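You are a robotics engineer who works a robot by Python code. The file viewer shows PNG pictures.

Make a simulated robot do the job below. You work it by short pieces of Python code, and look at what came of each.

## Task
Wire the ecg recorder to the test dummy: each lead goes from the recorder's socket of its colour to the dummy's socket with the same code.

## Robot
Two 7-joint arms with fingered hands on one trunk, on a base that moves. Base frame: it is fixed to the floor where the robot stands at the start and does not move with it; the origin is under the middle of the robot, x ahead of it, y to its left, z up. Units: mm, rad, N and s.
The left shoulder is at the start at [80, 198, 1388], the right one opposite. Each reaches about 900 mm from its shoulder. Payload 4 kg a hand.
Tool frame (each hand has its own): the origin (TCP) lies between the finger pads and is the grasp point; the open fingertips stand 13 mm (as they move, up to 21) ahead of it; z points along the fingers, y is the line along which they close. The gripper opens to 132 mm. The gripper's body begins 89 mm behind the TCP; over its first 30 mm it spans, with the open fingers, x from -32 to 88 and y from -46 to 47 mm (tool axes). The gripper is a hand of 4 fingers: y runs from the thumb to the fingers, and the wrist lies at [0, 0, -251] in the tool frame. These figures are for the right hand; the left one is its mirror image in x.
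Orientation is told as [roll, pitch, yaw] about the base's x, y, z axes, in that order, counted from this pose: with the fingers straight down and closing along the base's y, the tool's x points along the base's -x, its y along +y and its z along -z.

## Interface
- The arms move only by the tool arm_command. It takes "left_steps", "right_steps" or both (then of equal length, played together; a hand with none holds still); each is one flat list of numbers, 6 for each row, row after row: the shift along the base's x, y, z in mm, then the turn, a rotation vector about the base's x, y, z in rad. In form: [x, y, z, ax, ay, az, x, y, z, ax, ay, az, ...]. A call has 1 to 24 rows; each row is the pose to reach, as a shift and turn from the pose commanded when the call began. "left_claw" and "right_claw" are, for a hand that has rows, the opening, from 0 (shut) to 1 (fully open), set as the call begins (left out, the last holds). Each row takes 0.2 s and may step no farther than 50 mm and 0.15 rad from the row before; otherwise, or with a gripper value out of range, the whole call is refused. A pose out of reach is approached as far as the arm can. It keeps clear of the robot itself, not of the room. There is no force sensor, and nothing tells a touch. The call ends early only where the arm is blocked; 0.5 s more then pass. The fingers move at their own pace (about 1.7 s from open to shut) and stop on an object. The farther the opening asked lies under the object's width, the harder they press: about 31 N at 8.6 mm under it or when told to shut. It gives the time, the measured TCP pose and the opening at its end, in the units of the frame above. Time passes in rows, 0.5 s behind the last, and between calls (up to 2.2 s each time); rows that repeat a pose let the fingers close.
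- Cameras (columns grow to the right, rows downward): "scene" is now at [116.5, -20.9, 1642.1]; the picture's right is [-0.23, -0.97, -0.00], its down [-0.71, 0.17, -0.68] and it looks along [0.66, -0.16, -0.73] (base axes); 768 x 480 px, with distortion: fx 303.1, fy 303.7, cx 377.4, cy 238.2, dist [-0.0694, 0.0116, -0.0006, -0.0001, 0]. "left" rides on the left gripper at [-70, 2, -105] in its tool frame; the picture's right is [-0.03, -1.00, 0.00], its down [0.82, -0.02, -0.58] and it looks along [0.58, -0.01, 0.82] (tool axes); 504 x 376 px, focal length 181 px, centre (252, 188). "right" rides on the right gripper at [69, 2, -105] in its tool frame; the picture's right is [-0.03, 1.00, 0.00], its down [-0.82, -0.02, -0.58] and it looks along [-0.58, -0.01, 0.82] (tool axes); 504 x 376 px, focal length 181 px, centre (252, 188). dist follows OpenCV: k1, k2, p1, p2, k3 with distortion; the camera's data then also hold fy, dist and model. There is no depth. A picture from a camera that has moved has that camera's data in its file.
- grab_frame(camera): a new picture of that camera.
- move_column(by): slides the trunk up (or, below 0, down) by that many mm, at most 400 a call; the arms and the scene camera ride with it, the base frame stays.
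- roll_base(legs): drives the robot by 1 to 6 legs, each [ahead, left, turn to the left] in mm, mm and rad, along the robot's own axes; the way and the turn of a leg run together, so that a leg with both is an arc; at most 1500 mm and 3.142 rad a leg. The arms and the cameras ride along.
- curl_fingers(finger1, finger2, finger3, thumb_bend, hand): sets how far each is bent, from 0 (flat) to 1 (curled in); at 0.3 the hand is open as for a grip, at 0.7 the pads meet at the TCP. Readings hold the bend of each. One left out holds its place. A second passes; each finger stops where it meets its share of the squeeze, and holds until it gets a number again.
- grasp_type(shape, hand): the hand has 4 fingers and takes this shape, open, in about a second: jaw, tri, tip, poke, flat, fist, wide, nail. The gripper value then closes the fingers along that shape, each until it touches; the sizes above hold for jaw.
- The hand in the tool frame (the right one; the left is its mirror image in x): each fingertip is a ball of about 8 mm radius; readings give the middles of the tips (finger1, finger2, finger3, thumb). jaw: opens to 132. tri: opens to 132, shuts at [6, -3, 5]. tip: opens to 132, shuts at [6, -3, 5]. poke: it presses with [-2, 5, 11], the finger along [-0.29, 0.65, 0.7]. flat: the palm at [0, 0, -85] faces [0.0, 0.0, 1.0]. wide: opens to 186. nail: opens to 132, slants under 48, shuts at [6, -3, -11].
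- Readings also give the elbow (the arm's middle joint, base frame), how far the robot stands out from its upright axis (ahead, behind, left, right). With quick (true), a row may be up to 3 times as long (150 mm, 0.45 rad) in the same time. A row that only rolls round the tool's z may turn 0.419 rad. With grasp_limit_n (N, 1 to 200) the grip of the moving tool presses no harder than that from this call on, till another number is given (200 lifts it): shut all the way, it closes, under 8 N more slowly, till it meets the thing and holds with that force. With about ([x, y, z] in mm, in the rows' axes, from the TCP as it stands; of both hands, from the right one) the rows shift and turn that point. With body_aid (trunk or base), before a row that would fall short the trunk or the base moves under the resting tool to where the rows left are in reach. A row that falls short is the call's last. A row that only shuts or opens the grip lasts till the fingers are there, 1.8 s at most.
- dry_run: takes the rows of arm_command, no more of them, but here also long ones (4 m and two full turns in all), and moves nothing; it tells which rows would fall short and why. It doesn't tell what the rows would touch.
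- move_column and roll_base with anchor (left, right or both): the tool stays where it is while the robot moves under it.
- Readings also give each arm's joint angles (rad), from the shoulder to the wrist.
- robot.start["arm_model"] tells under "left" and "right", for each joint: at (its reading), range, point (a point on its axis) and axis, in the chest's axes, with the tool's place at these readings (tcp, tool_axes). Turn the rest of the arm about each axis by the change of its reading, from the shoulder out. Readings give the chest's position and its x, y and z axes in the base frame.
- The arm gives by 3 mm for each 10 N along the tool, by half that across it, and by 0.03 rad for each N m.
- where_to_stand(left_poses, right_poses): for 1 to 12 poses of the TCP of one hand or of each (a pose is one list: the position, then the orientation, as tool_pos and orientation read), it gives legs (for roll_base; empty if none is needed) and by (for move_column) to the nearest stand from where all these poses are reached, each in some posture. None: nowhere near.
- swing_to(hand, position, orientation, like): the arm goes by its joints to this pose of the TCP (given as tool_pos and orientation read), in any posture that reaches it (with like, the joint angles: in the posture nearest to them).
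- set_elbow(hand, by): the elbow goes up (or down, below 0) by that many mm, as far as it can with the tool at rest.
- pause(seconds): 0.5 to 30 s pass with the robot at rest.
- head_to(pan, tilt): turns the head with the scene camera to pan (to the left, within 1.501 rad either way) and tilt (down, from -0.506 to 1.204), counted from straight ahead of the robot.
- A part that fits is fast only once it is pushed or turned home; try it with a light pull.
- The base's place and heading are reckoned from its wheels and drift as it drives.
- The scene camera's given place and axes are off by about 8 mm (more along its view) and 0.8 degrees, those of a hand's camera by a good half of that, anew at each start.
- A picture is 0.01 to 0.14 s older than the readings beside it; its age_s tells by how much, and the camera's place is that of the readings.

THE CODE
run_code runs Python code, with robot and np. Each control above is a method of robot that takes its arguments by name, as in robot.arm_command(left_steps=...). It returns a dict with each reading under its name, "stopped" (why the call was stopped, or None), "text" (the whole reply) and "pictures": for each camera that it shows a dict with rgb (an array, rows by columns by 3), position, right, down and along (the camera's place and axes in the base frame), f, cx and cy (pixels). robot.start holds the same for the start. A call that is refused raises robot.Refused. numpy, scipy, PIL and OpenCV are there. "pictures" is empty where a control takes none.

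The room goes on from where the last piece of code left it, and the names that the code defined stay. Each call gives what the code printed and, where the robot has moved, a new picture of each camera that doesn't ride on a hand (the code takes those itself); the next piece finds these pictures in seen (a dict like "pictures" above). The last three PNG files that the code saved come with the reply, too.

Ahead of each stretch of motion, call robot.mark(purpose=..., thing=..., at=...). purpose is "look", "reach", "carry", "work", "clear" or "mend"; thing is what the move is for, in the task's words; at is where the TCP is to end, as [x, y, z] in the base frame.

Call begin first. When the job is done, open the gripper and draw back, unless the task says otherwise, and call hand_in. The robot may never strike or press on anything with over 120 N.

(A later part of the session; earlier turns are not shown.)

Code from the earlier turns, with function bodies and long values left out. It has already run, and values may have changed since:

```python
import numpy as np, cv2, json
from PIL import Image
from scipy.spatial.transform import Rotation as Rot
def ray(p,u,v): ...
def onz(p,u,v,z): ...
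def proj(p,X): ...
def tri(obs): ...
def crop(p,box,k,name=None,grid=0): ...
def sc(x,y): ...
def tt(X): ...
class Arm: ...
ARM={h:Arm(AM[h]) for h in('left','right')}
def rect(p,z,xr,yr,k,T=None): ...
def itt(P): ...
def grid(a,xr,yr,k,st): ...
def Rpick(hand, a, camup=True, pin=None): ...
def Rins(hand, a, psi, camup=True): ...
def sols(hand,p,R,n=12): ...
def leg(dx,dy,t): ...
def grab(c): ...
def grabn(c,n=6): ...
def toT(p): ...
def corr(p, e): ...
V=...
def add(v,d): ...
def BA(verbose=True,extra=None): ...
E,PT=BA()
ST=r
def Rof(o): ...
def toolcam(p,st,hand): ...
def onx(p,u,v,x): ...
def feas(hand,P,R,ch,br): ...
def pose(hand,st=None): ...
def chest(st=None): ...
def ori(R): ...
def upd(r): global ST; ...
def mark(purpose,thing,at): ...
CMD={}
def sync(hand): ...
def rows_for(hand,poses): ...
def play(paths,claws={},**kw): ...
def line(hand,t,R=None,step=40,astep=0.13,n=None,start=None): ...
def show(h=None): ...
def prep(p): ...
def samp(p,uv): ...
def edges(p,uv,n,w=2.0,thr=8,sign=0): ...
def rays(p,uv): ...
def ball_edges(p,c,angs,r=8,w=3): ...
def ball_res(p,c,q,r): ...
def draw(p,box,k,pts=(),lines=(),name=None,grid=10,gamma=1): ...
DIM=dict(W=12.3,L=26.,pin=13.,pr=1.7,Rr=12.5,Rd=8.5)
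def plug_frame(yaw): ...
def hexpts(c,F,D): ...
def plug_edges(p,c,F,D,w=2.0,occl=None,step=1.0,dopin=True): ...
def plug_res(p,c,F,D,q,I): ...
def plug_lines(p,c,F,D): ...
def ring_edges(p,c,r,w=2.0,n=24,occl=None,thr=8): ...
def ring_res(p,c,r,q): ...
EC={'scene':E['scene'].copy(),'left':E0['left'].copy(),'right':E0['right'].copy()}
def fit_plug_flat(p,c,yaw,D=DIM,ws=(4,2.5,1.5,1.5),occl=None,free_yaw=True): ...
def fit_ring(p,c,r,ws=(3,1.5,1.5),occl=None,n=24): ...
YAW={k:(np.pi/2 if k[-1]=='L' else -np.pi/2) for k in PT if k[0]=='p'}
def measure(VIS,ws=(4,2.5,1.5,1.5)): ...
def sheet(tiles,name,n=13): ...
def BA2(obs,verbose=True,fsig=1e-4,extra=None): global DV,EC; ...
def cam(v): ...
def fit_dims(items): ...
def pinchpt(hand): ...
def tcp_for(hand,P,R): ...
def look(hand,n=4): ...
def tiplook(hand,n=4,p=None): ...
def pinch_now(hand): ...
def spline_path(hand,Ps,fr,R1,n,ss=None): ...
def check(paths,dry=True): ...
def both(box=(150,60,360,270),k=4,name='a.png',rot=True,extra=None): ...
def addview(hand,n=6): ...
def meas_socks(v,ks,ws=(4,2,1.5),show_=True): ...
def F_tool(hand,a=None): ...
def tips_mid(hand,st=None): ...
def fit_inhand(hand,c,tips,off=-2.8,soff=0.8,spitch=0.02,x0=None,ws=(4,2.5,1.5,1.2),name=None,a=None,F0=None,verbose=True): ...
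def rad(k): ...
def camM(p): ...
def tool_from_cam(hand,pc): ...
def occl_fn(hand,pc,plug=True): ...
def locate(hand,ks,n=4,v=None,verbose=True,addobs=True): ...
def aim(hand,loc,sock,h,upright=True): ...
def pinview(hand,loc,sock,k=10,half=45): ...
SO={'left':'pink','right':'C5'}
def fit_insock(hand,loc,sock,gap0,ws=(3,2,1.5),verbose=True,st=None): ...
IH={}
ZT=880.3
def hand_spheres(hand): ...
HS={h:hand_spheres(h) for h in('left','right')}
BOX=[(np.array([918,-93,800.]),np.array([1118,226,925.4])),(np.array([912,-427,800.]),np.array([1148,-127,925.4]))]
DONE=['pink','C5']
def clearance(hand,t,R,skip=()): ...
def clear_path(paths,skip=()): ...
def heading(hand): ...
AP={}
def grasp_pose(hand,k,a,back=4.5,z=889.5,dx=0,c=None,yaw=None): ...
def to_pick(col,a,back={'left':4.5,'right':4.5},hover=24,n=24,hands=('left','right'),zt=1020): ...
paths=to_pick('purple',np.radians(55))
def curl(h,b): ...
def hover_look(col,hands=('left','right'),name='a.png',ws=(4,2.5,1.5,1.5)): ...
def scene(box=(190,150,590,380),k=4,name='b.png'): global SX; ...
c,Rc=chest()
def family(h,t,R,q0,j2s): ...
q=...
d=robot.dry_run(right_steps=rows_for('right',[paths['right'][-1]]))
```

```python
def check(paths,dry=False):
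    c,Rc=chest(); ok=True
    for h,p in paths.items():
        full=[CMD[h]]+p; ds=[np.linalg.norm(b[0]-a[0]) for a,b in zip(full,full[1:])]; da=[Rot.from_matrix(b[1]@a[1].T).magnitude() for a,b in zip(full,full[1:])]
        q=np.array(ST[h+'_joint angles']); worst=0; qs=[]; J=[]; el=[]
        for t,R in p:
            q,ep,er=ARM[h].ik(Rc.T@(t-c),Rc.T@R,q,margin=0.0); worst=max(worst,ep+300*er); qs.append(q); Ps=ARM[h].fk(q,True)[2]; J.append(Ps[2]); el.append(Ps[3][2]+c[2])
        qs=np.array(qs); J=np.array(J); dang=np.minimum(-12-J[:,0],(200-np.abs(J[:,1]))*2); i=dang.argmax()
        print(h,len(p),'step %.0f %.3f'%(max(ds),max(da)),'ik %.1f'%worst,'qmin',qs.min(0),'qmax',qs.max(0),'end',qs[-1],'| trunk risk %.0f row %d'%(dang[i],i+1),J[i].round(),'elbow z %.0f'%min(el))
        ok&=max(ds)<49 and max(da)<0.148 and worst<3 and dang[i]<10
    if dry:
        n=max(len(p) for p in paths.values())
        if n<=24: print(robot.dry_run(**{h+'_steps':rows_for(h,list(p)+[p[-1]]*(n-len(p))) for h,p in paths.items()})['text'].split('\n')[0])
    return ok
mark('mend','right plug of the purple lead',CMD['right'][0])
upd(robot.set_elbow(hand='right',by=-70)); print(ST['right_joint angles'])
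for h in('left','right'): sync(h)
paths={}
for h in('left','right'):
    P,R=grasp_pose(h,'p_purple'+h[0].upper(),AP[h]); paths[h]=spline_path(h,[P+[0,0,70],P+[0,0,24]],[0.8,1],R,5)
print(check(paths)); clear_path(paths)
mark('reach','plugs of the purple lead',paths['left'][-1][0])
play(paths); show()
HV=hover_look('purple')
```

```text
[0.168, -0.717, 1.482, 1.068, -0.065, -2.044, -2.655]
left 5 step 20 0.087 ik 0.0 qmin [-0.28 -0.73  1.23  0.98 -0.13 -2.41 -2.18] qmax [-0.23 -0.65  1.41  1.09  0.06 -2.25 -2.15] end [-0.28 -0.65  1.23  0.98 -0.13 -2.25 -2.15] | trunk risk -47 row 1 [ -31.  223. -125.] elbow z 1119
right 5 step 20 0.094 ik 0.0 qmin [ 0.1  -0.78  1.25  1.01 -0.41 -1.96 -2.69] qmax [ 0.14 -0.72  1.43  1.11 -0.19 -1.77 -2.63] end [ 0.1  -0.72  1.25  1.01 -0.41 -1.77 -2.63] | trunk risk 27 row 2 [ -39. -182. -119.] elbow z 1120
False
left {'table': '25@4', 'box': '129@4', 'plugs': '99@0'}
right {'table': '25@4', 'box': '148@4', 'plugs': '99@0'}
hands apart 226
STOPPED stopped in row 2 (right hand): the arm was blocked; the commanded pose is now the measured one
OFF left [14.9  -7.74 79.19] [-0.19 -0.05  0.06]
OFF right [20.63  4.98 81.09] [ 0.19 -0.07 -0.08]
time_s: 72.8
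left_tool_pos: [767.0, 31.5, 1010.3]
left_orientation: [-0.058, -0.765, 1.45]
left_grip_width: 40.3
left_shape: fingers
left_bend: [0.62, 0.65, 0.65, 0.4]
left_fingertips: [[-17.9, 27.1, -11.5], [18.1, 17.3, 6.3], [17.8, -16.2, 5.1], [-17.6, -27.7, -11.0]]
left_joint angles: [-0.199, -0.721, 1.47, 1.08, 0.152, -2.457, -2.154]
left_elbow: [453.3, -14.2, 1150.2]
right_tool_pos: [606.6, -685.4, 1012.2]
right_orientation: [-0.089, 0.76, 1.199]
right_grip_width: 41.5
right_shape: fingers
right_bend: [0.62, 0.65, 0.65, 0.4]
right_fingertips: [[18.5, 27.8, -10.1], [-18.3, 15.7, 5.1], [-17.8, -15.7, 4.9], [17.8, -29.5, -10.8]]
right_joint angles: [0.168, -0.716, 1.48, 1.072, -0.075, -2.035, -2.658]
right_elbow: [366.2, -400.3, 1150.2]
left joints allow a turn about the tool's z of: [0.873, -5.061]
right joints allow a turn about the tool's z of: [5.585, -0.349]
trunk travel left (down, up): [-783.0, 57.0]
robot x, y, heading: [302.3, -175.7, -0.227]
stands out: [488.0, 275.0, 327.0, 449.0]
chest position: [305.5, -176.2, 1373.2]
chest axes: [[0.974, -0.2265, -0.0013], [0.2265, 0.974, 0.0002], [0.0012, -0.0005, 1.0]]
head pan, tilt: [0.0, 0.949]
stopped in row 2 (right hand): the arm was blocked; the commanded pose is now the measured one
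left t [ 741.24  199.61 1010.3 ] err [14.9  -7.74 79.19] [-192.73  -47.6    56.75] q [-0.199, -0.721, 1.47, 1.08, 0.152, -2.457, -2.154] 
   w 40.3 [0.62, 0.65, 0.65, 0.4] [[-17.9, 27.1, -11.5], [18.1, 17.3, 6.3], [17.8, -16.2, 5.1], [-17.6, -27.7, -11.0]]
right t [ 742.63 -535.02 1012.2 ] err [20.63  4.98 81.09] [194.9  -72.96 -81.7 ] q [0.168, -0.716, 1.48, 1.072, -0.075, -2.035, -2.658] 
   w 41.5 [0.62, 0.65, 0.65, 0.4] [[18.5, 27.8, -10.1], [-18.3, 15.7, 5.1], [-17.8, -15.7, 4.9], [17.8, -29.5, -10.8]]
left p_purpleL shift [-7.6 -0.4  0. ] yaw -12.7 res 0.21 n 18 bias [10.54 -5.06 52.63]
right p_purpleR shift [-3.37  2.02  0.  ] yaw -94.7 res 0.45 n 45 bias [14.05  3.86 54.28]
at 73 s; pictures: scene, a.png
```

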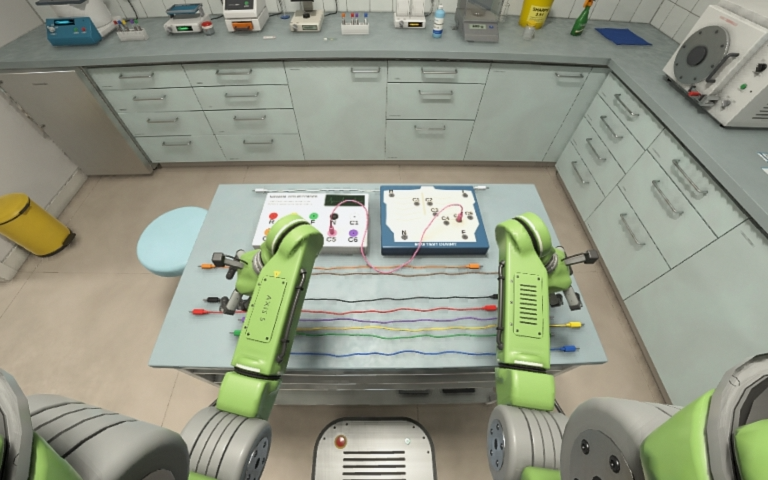

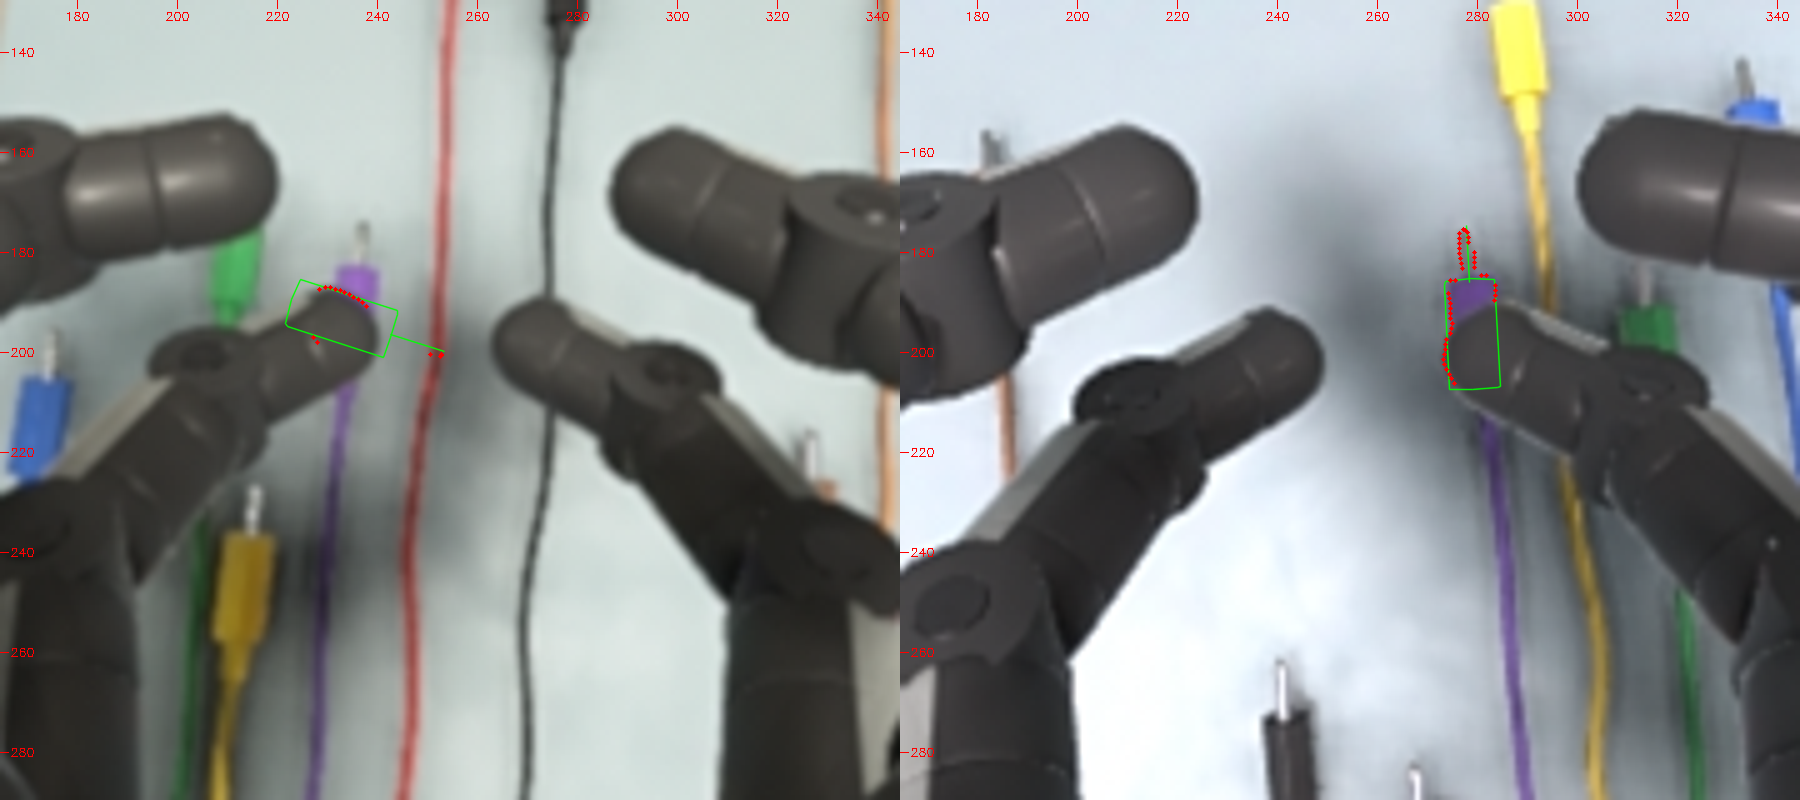

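```python
for h in('left','right'): sync(h)
r=upd(robot.set_elbow(hand='right',by=-40)); print(r['text'])
```

```text
time_s: 73.6
left_tool_pos: [766.7, 31.6, 1010.3]
left_orientation: [-0.058, -0.765, 1.45]
left_grip_width: 40.3
left_shape: fingers
left_bend: [0.62, 0.65, 0.65, 0.4]
left_fingertips: [[-17.9, 27.1, -11.5], [18.1, 17.3, 6.3], [17.8, -16.2, 5.1], [-17.6, -27.7, -11.0]]
left_joint angles: [-0.199, -0.738, 1.506, 1.059, 0.15, -2.454, -2.155]
left_elbow: [452.1, -12.2, 1150.9]
right_tool_pos: [606.4, -685.4, 1012.5]
right_orientation: [-0.089, 0.762, 1.198]
right_grip_width: 41.5
right_shape: fingers
right_bend: [0.62, 0.65, 0.65, 0.4]
right_fingertips: [[18.5, 27.8, -10.1], [-18.3, 15.7, 5.1], [-17.8, -15.7, 4.9], [17.8, -29.5, -10.8]]
right_joint angles: [0.168, -0.7, 1.452, 1.107, -0.063, -2.061, -2.66]
right_elbow: [366.2, -398.6, 1143.9]
trunk travel left (down, up): [-783.0, 57.0]
robot x, y, heading: [302.3, -175.7, -0.227]
stands out: [488.0, 275.0, 327.0, 449.0]
chest position: [306.4, -175.7, 1369.4]
chest axes: [[0.974, -0.2265, -0.0012], [0.2265, 0.974, 0.0002], [0.0011, -0.0005, 1.0]]
head pan, tilt: [0.0, 0.949]
at 74 s; pictures: scene
```

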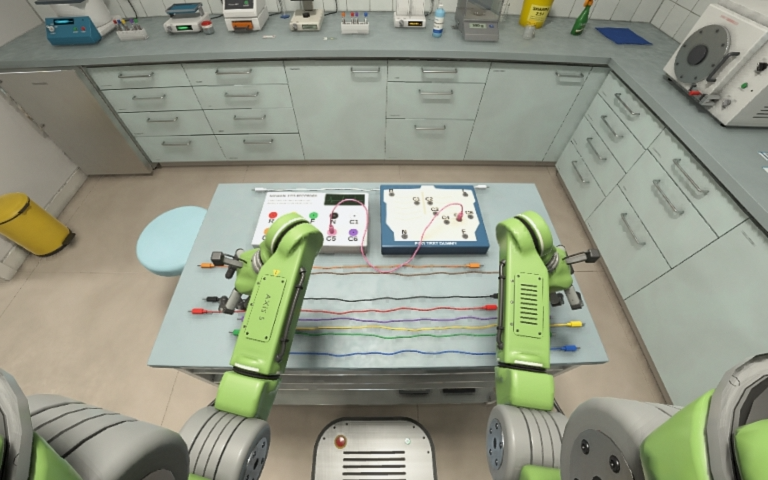

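```python
def check(paths,dry=False,quiet=False):
    c,Rc=chest(); ok=True
    for h,p in paths.items():
        full=[CMD[h]]+p; ds=[np.linalg.norm(b[0]-a[0]) for a,b in zip(full,full[1:])]; da=[Rot.from_matrix(b[1]@a[1].T).magnitude() for a,b in zip(full,full[1:])]
        q=np.array(ST[h+'_joint angles']); worst=0; qs=[]; J=[]
        for t,R in p:
            q,ep,er=ARM[h].ik(Rc.T@(t-c),Rc.T@R,q,margin=0.0); worst=max(worst,ep+300*er); qs.append(q); J.append(ARM[h].fk(q,True)[2][2])
        qs=np.array(qs); J=np.array(J); marg=(np.abs(J[:,1])-np.minimum(175.6+0.49*(-22-J[:,0]),194))*0.9; i=marg.argmin()
        good=max(ds)<49 and max(da)<0.148 and worst<3 and marg[i]>3
        if not(quiet and good): print(h,len(p),'step %.0f %.3f'%(max(ds),max(da)),'ik %.1f'%worst,'min',qs.min(0),'max',qs.max(0),'end',qs[-1],'| trunk margin %.0f row %d'%(marg[i],i+1))
        ok&=good
    if dry:
        n=max(len(p) for p in paths.values())
        if n<=24: print(robot.dry_run(**{h+'_steps':rows_for(h,list(p)+[p[-1]]*(n-len(p))) for h,p in paths.items()})['text'].split('\n')[0])
    return ok
def go(paths):
    assert check(paths,quiet=True),'check failed'
    n=max(len(p) for p in paths.values()); paths={h:list(p)+[p[-1]]*(n-len(p)) for h,p in paths.items()}
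    for i in range(0,n,24):
        r=upd(robot.arm_command(**{h+'_steps':rows_for(h,p[i:i+24]) for h,p in paths.items()}))
        for h,p in paths.items(): CMD[h]=p[i:i+24][-1]
        if r.get('stopped') or 'short' in r['text']:
            print(r['text'])
            for h in paths: sync(h)
            raise RuntimeError('stopped')
    return r
mark('mend','plugs of the purple lead',CMD['right'][0])
r=upd(robot.move_column(by=55,anchor='both')); print(r['right_joint angles'],r['left_joint angles'],r['chest position'])
for h in('left','right'): sync(h)
paths={}
for h in('left','right'):
    P,R=grasp_pose(h,'p_purple'+h[0].upper(),AP[h]); paths[h]=spline_path(h,[P+[15,0,75],P+[0,0,24]],[0.9,1],R,6)
clear_path(paths); print(check(paths,True))
```

```text
[0.169, -0.702, 1.414, 1.014, -0.134, -1.918, -2.646] [-0.197, -0.726, 1.452, 0.976, 0.061, -2.288, -2.18] [304.9, -176.6, 1414.7]
left {'table': '25@5', 'box': '129@5', 'plugs': '99@0'}
right {'table': '25@5', 'box': '148@5', 'plugs': '99@0'}
hands apart 226
left 6 step 21 0.085 ik 0.4 min [-0.28 -0.69  1.21  0.82 -0.19 -2.27 -2.19] max [-0.22 -0.61  1.4   0.94 -0.02 -2.11 -2.12] end [-0.28 -0.61  1.21  0.82 -0.19 -2.11 -2.12] | trunk margin 40 row 1
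right 6 step 20 0.092 ik 0.0 min [ 0.09 -0.68  1.18  0.91 -0.46 -1.87 -2.65] max [ 0.14 -0.65  1.36  0.99 -0.24 -1.69 -2.57] end [ 0.1  -0.65  1.18  0.91 -0.46 -1.69 -2.57] | trunk margin 4 row 1
every row is in reach
True
at 76 s; pictures: scene
```

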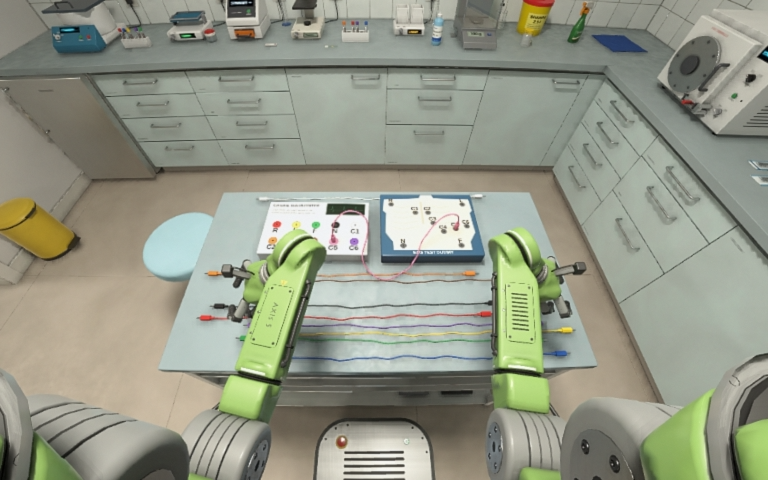

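```python
mark('reach','plugs of the purple lead',paths['left'][-1][0])
go(paths); show()
HV=hover_look('purple')
```

```text
left t [728.91 206.56 931.6 ] err [ 2.56 -0.78  0.49] [-0.93 -1.15 -0.43] q [-0.283, -0.609, 1.213, 0.812, -0.187, -2.119, -2.115] 
   w 40.3 [0.62, 0.65, 0.65, 0.4] [[-17.9, 27.1, -11.5], [18.1, 17.3, 6.3], [17.8, -16.2, 5.1], [-17.6, -27.7, -11.0]]
right t [ 722.22 -538.19  931.1 ] err [ 0.23  1.81 -0.01] [ 0.93 -1.15 -4.16] q [0.094, -0.66, 1.18, 0.911, -0.456, -1.691, -2.567] 
   w 41.5 [0.62, 0.65, 0.65, 0.4] [[18.5, 27.8, -10.1], [-18.3, 15.7, 5.1], [-17.8, -15.7, 4.9], [17.8, -29.5, -10.8]]
left p_purpleL shift [-0.86  1.05  0.  ] yaw 90.3 res 0.25 n 69 bias [ 1.47 -0.56  0.27]
right p_purpleR shift [-1.51 -0.94  0.  ] yaw -88.9 res 0.27 n 78 bias [-0.21  0.87  0.01]
at 78 s; pictures: scene, a.png
```

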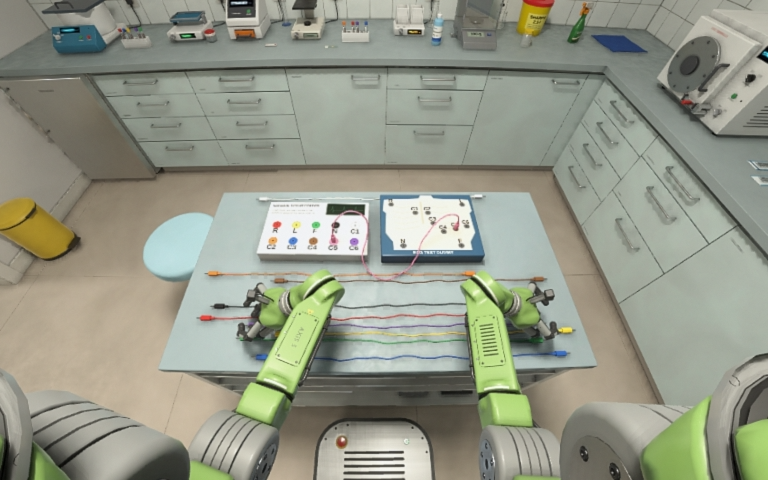

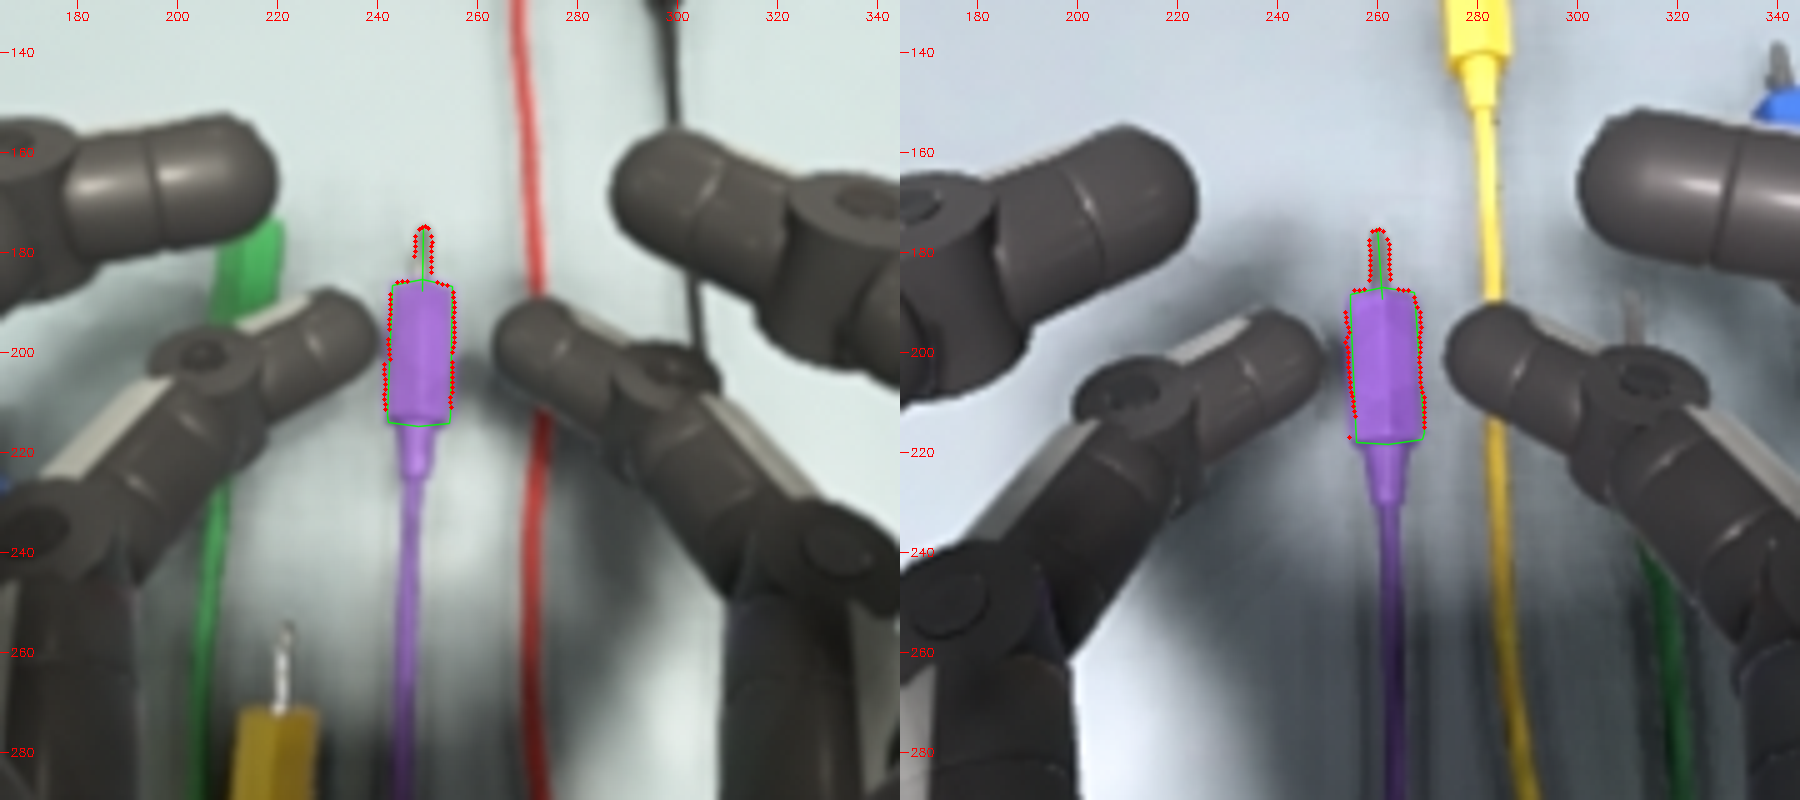

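```python
def width(h): t=tips_mid(h); return float(np.linalg.norm(t[0]-t[1]))
def descend(col,HV,dx={},back={},z=889.4):
    paths={}
    for h,(c,yaw,bias) in HV.items():
        P,R=grasp_pose(h,None,AP[h],back.get(h,4.5),z,dx.get(h,0),c,yaw); t=tcp_for(h,P,R)-bias*[1,1,0.3]
        a_=line(h,t+[0,0,11],R,n=1); paths[h]=a_+line(h,t,R,n=3,start=a_[-1])
    mark('reach','plugs of the %s lead'%col,list(paths.values())[0][-1][0]); go(paths)
GL={}
def grip(hands=('left','right'),b=0.70,name='a.png'):
    for h in hands: curl(h,b)
    ims=[]
    for h in hands:
        t,R=pose(h); print(h,'width %.1f'%width(h),tips_mid(h).tolist(),'err',t-CMD[h][0])
        GL[h]=tiplook(h); ims.append(crop(GL[h],(195,150,320,245),7,None,10))
    Image.fromarray(np.hstack(ims)).save(name)
descend('purple',HV,dx={'left':-0.3,'right':1.0})
grip()
```

```text
left width 24.8 [[17.3, 12.2, 6.4], [17.9, -12.6, 7.6]] err [ 1.1  -1.99  2.17]
right width 23.6 [[-18.2, 12.1, 6.5], [-18.2, -11.5, 7.8]] err [0.14 0.66 2.59]
at 82 s; pictures: scene, a.png
```

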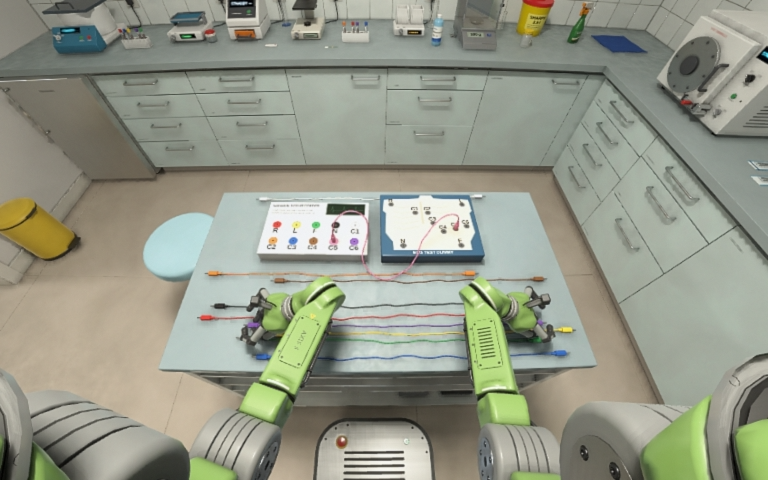

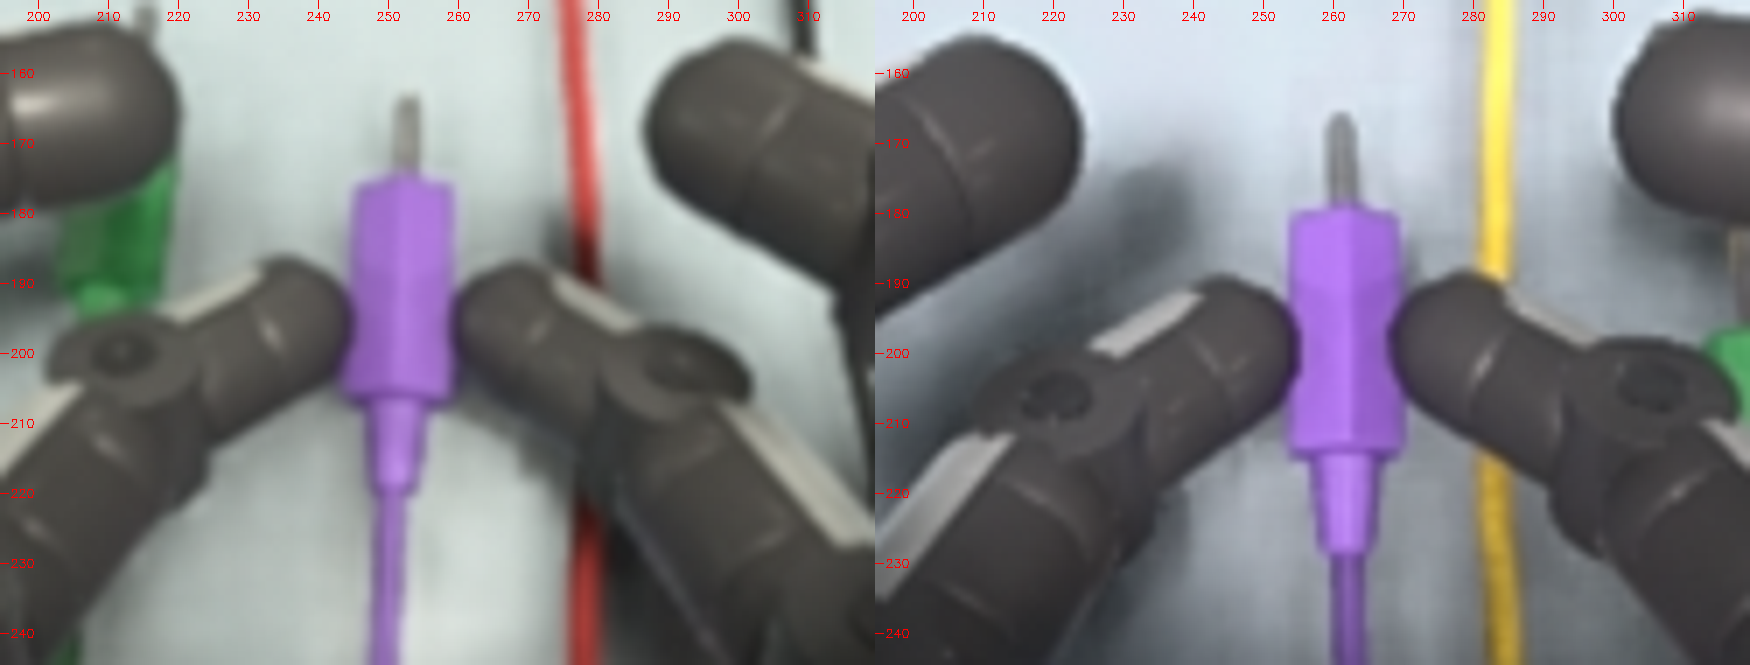

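```python
def lift(col,hands=('left','right'),name='a.png',dz=22):
    paths={}
    for h in hands:
        a_=line(h,CMD[h][0]+[0,0,7],n=1); paths[h]=a_+line(h,CMD[h][0]+[0,(-1.5 if h=='left' else 1.5),dz],n=1,start=a_[-1])
    mark('carry','%s lead'%col,paths[hands[0]][-1][0]); go(paths); ims=[]
    for h in hands:
        print(h,'width %.1f'%width(h),tips_mid(h).tolist()); G2=tiplook(h); ims.append(crop(G2,(195,150,320,245),7,None,10))
    Image.fromarray(np.hstack(ims)).save(name)
GST=ST
lift('purple')
```

```text
left width 24.8 [[17.3, 12.2, 6.4], [17.9, -12.6, 7.6]]
right width 22.9 [[-18.2, 12.1, 6.5], [-18.6, -10.7, 8.2]]
at 83 s; pictures: scene, a.png
```

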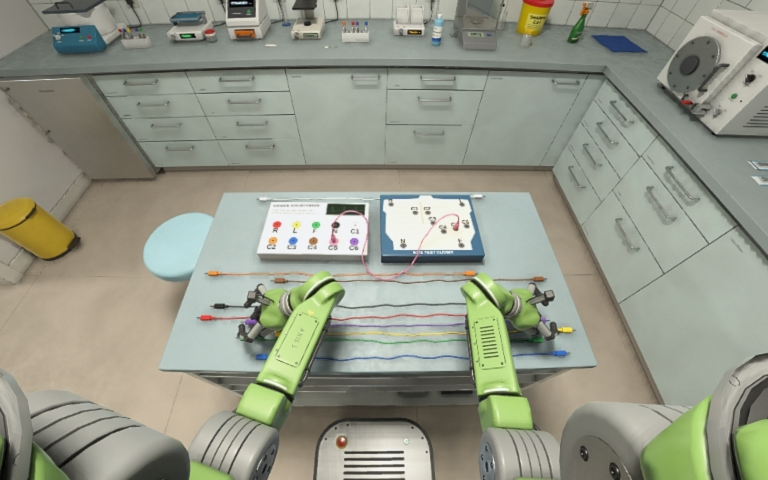

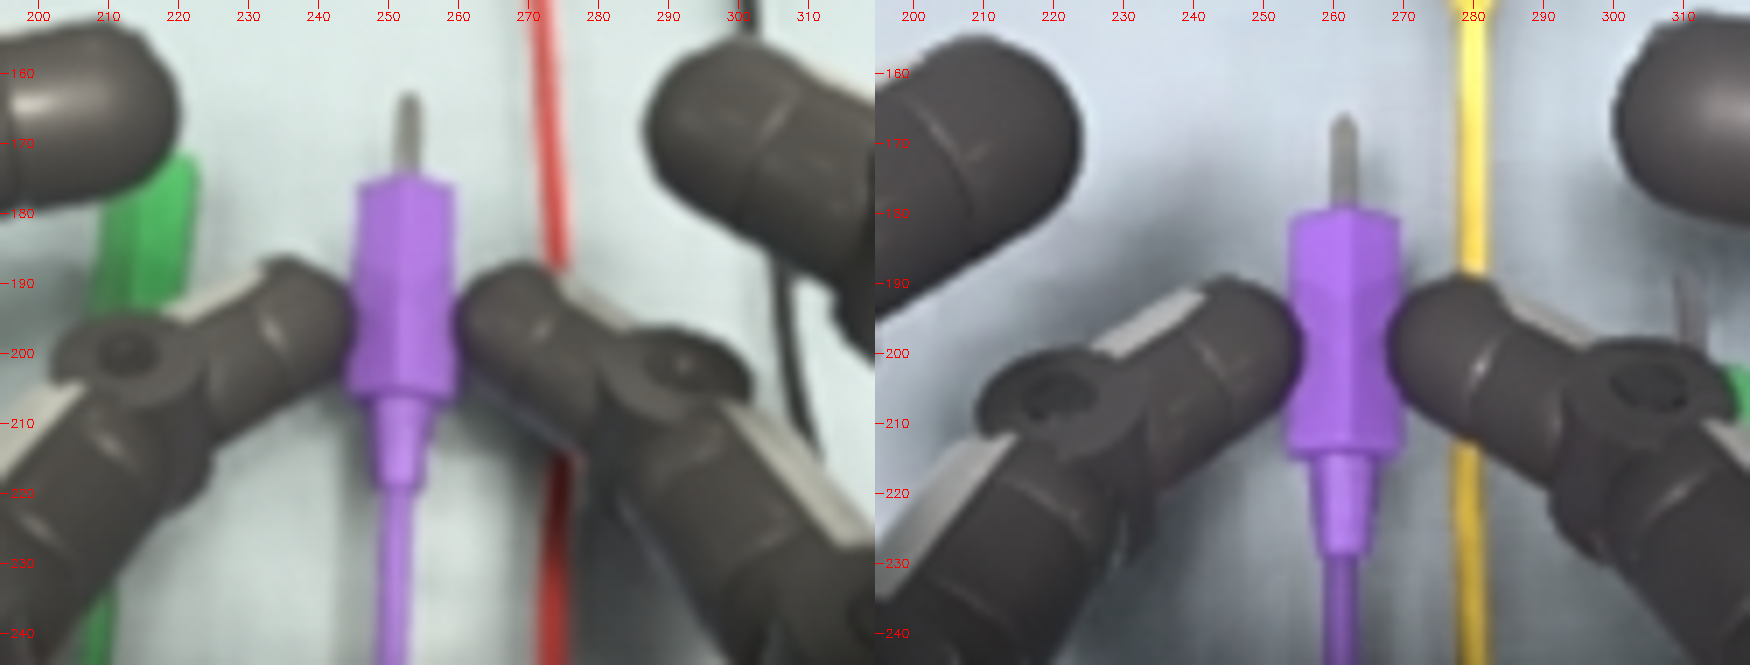

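```python
CODE={'red':'R','yellow':'L','green':'F','black':'N','white':'C1','orange':'C2','blue':'C3','brown':'C4','pink':'C5','purple':'C6'}
def Rins_for(h,psi): return Rins(h,AP[h],np.radians(psi))
def carry(col,psi,W,fr=(0.15,0.52,0.9,1),n=24,hover=56,ss=None):
    global SO
    SO={'left':col,'right':CODE[col]}; paths={}
    for h in psi:
        R=Rins_for(h,psi[h]); d=np.array([np.cos(np.radians(psi[h])),np.sin(np.radians(psi[h])),0])
        paths[h]=spline_path(h,list(W[h])+[PT['s_'+SO[h]]+[0,0,hover]-d*4.5],list(fr),R,n,ss)
    return paths
paths=carry('purple',{'left':-20,'right':40},{'left':[[795,185,1025],[868,110,1040],[890,-20,998]],'right':[[795,-515,1025],[868,-485,1040],[945,-450,1000]]})
clear_path(paths); print(check(paths,True))
```

```text
left {'table': '50@0', 'box': '40@23', 'plugs': '31@23'}
right {'table': '50@0', 'box': '40@23', 'plugs': '29@23'}
hands apart 229
left 24 step 30 0.142 ik 0.4 min [-0.27 -0.62  1.21  0.7  -0.15 -2.37 -2.14] max [-0.08 -0.33  1.53  1.    0.57 -1.3  -1.34] end [-0.22 -0.35  1.21  0.85  0.44 -1.3  -1.35] | trunk margin 37 row 15
right 24 step 29 0.131 ik 0.0 min [ 0.1  -0.66  0.95  0.34 -0.42 -2.11 -2.65] max [ 0.49  0.26  1.46  0.95  1.02 -1.52 -2.29] end [ 0.39  0.26  0.95  0.34  1.01 -1.52 -2.31] | trunk margin 9 row 1
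every row is in reach
True
at 83 s; pictures: scene
```

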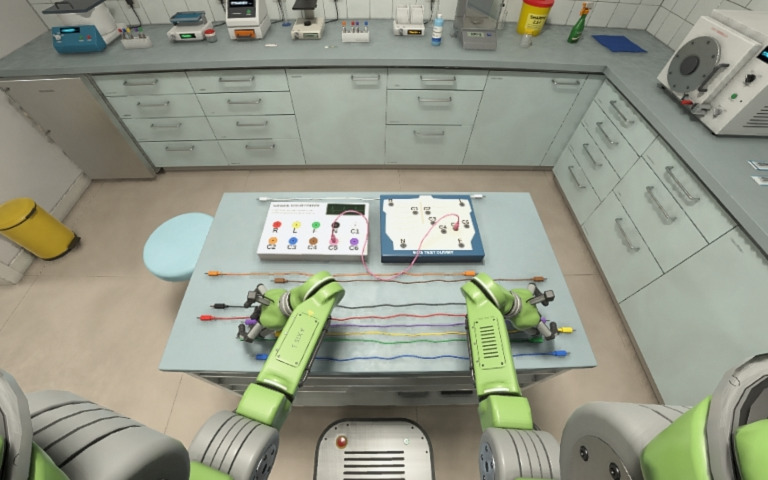

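```python
def handviews(name='a.png',box=(110,40,400,330),k=3,hands=('left','right')):
    global CV
    CV={h:addview(h,4) for h in hands}
    Image.fromarray(np.hstack([crop(V[CV[h]][2],box,k)[::-1,::-1] for h in hands])).save(name)
mark('carry','purple lead',paths['left'][-1][0])
go(paths); show(); handviews(); scene((230,160,530,330),6)
```

```text
left t [943.29 -44.7  974.7 ] err [ 1.08 -1.18 -0.47] [ 2.34 -3.13  0.77] q [-0.216, -0.36, 1.208, 0.874, 0.445, -1.311, -1.342] 
   w 40.3 [0.62, 0.67, 0.66, 0.44] [[-17.9, 27.1, -11.5], [17.3, 12.2, 6.4], [17.9, -12.6, 7.6], [-17.6, -27.7, -11.0]]
right t [1000.9  -406.19  976.5 ] err [0.71 1.06 1.28] [ 0.7   1.72 -0.99] q [0.386, 0.23, 0.972, 0.36, 1.007, -1.536, -2.292] 
   w 41.2 [0.62, 0.67, 0.67, 0.44] [[18.5, 27.8, -10.1], [-18.2, 12.1, 6.5], [-18.6, -10.7, 8.2], [17.8, -29.5, -10.8]]
at 89 s; pictures: scene, a.png, b.png
```

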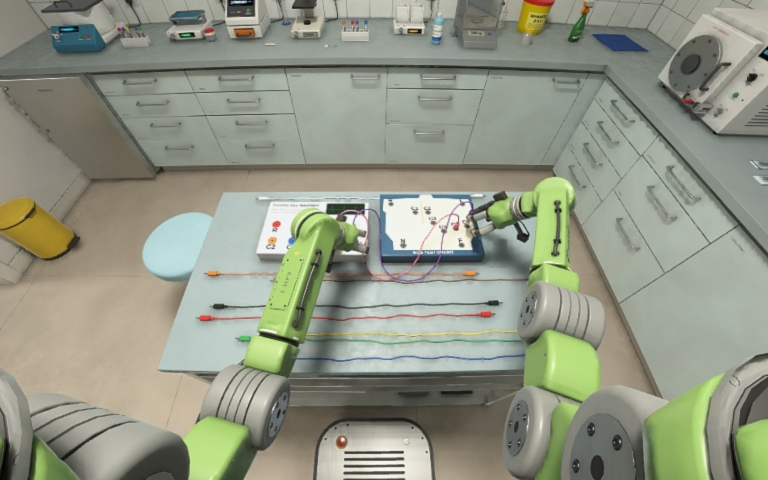

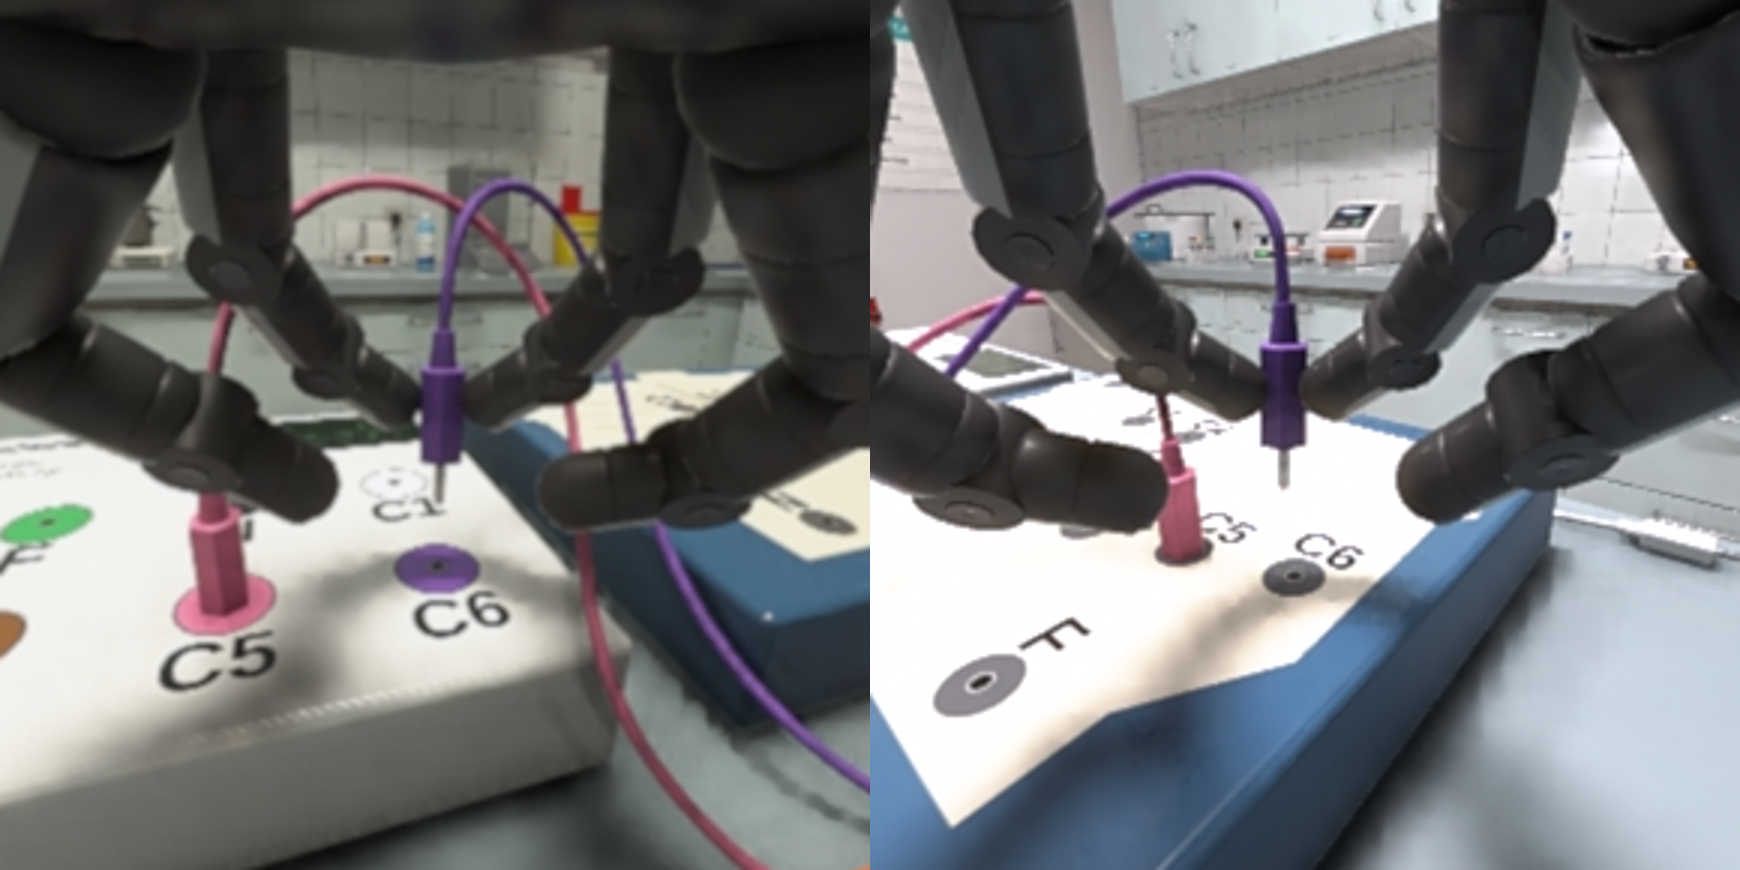

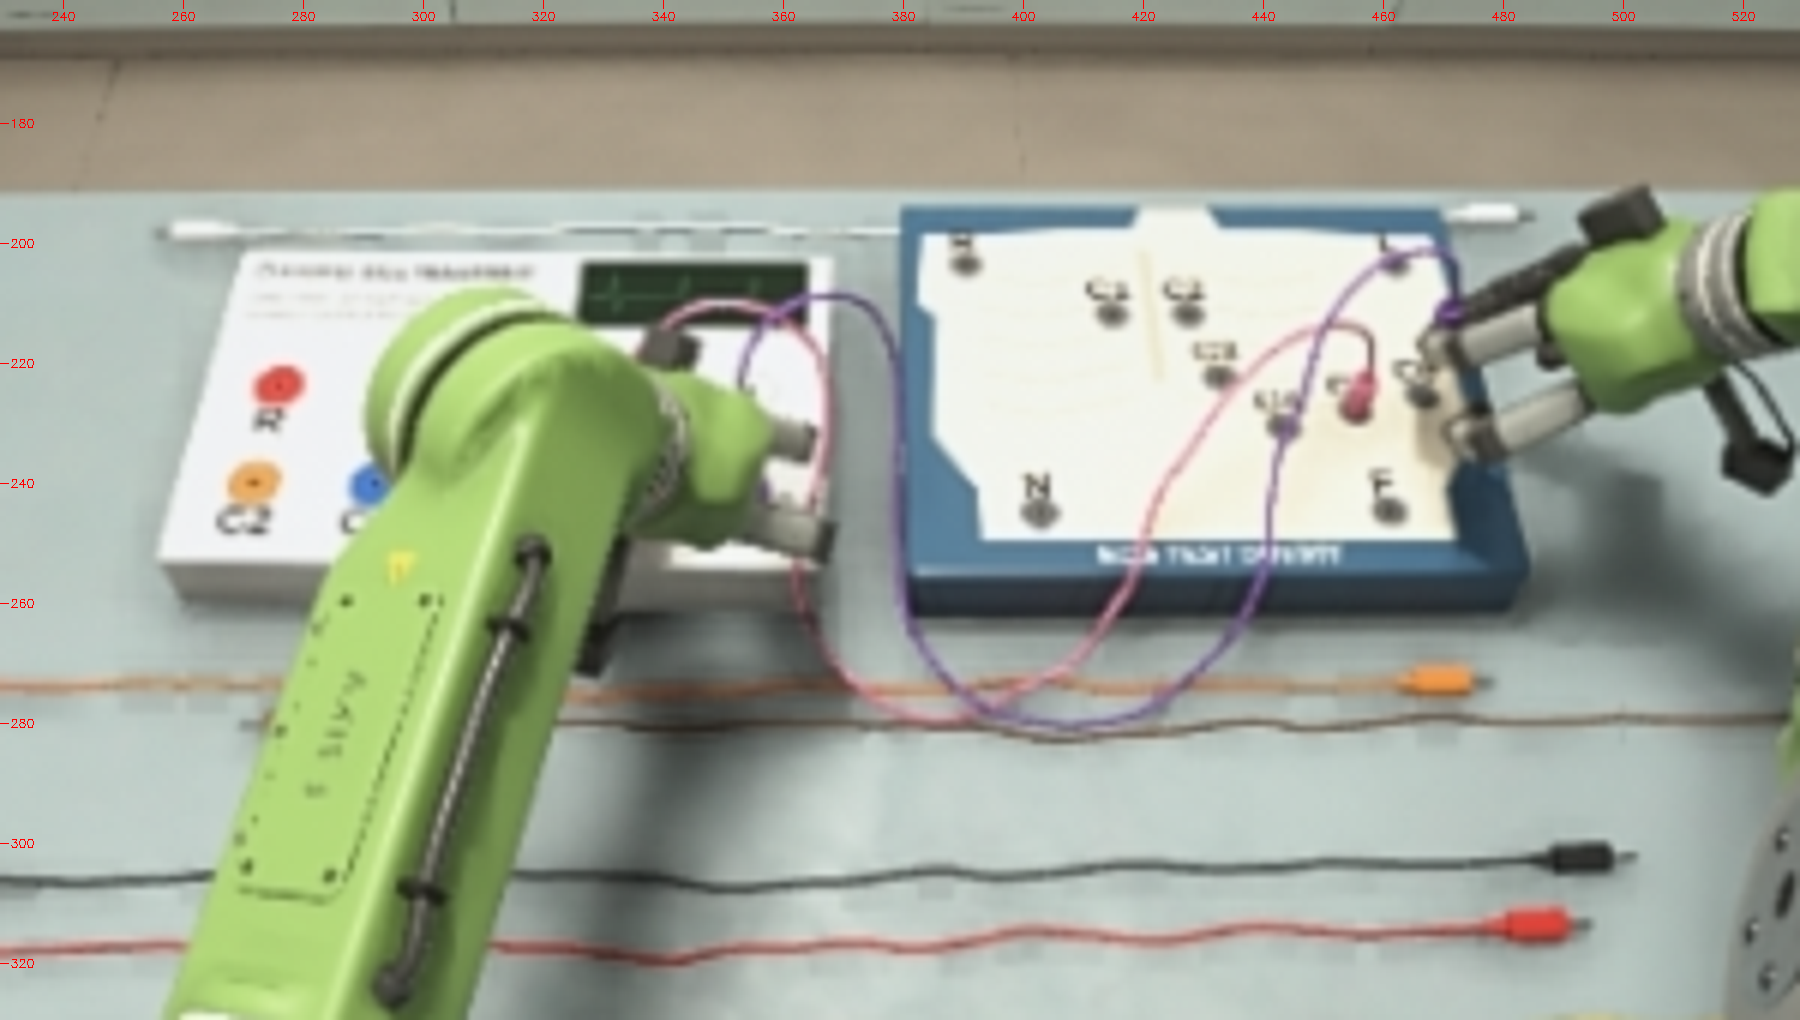

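```python
_occl0=occl_fn
def occl_fn(hand,pc,plug=True):
    f0=_occl0(hand,pc,plug); c=corr(pc,EC[hand]); B=np.array([PT['s_'+k]+[0,0,z] for k in DONE for z in(1,5,10,15,20,25,30)])
    d=(B-c['position'])@c['along']; B=B[d>20]; d=d[d>20]
    if len(B)==0: return f0
    uv=proj(c,B); rr=7.5*c['f']/d+1.5
    return lambda P:f0(P)|(np.linalg.norm(P[:,None]-uv[None],axis=2)<rr).any(1)
def inhand(off,hands=('left','right'),name='a.png',spitch=0.01):
    ims=[]
    for h in hands:
        T_=tiplook(h,p=V[CV[h]][2]); g=fit_inhand(h,GL[h],tips_mid(h,GST),off=off[h],soff=0.3,spitch=0.01,a=AP[h],verbose=False)
        IH[h]=fit_inhand(h,T_,tips_mid(h),off=off[h],soff=0.3,spitch=spitch,a=AP[h],x0=g['x']); ims.append(IH[h]['im'])
        print('   tip px at grip',proj(T_,g['tip'])[0],'now',proj(T_,IH[h]['tip'])[0])
    Image.fromarray(np.hstack(ims)).save(name)
inhand({'left':-4.2,'right':-4.7})
RG={'left':['purple','pink','green'],'right':['C6','F','C5']}
LO={h:locate(h,RG[h],v=CV[h]) for h in SO}
for h in SO: aim(h,LO[h],SO[h],3.0)
```

```text
left along,side,off [ 5.69 -0.03 -4.27] pitch,yaw,roll deg [-0.02 -0.62 -2.12] tip [ 2.61 -0.73 35.8 ] res 0.28 70
   tip px at grip [252.79 163.11] now [253.13 162.54]
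right along,side,off [ 2.96  0.19 -4.78] pitch,yaw,roll deg [ 0.28 -2.21  1.36] tip [-5.56  1.53 34.28] res 0.10 72
   tip px at grip [261.04 165.66] now [261.58 166.75]
L33 dv [ 0.17 -0.14 -1.24] n {'purple': 36, 'pink': 27, 'green': 34} {'purple': [-0.04, 0.01], 'pink': [0.16, 0.04], 'green': [0.04, -0.05]} t-cmd [ 0.66 -1.38 -0.34]
R34 dv [-0.6  -0.26 -0.33] n {'C6': 36, 'F': 36} {'C6': [-0.01, -0.02], 'F': [0.04, 0.09]} t-cmd [0.56 1.16 1.23]
left purple tip: fwd 1.69 left -0.22 up 21.64  tilt fwd 0.0 left 0.8 deg
right C6 tip: fwd 3.28 left 2.03 up 26.11  tilt fwd 0.3 left 2.3 deg
at 89 s; pictures: a.png
```

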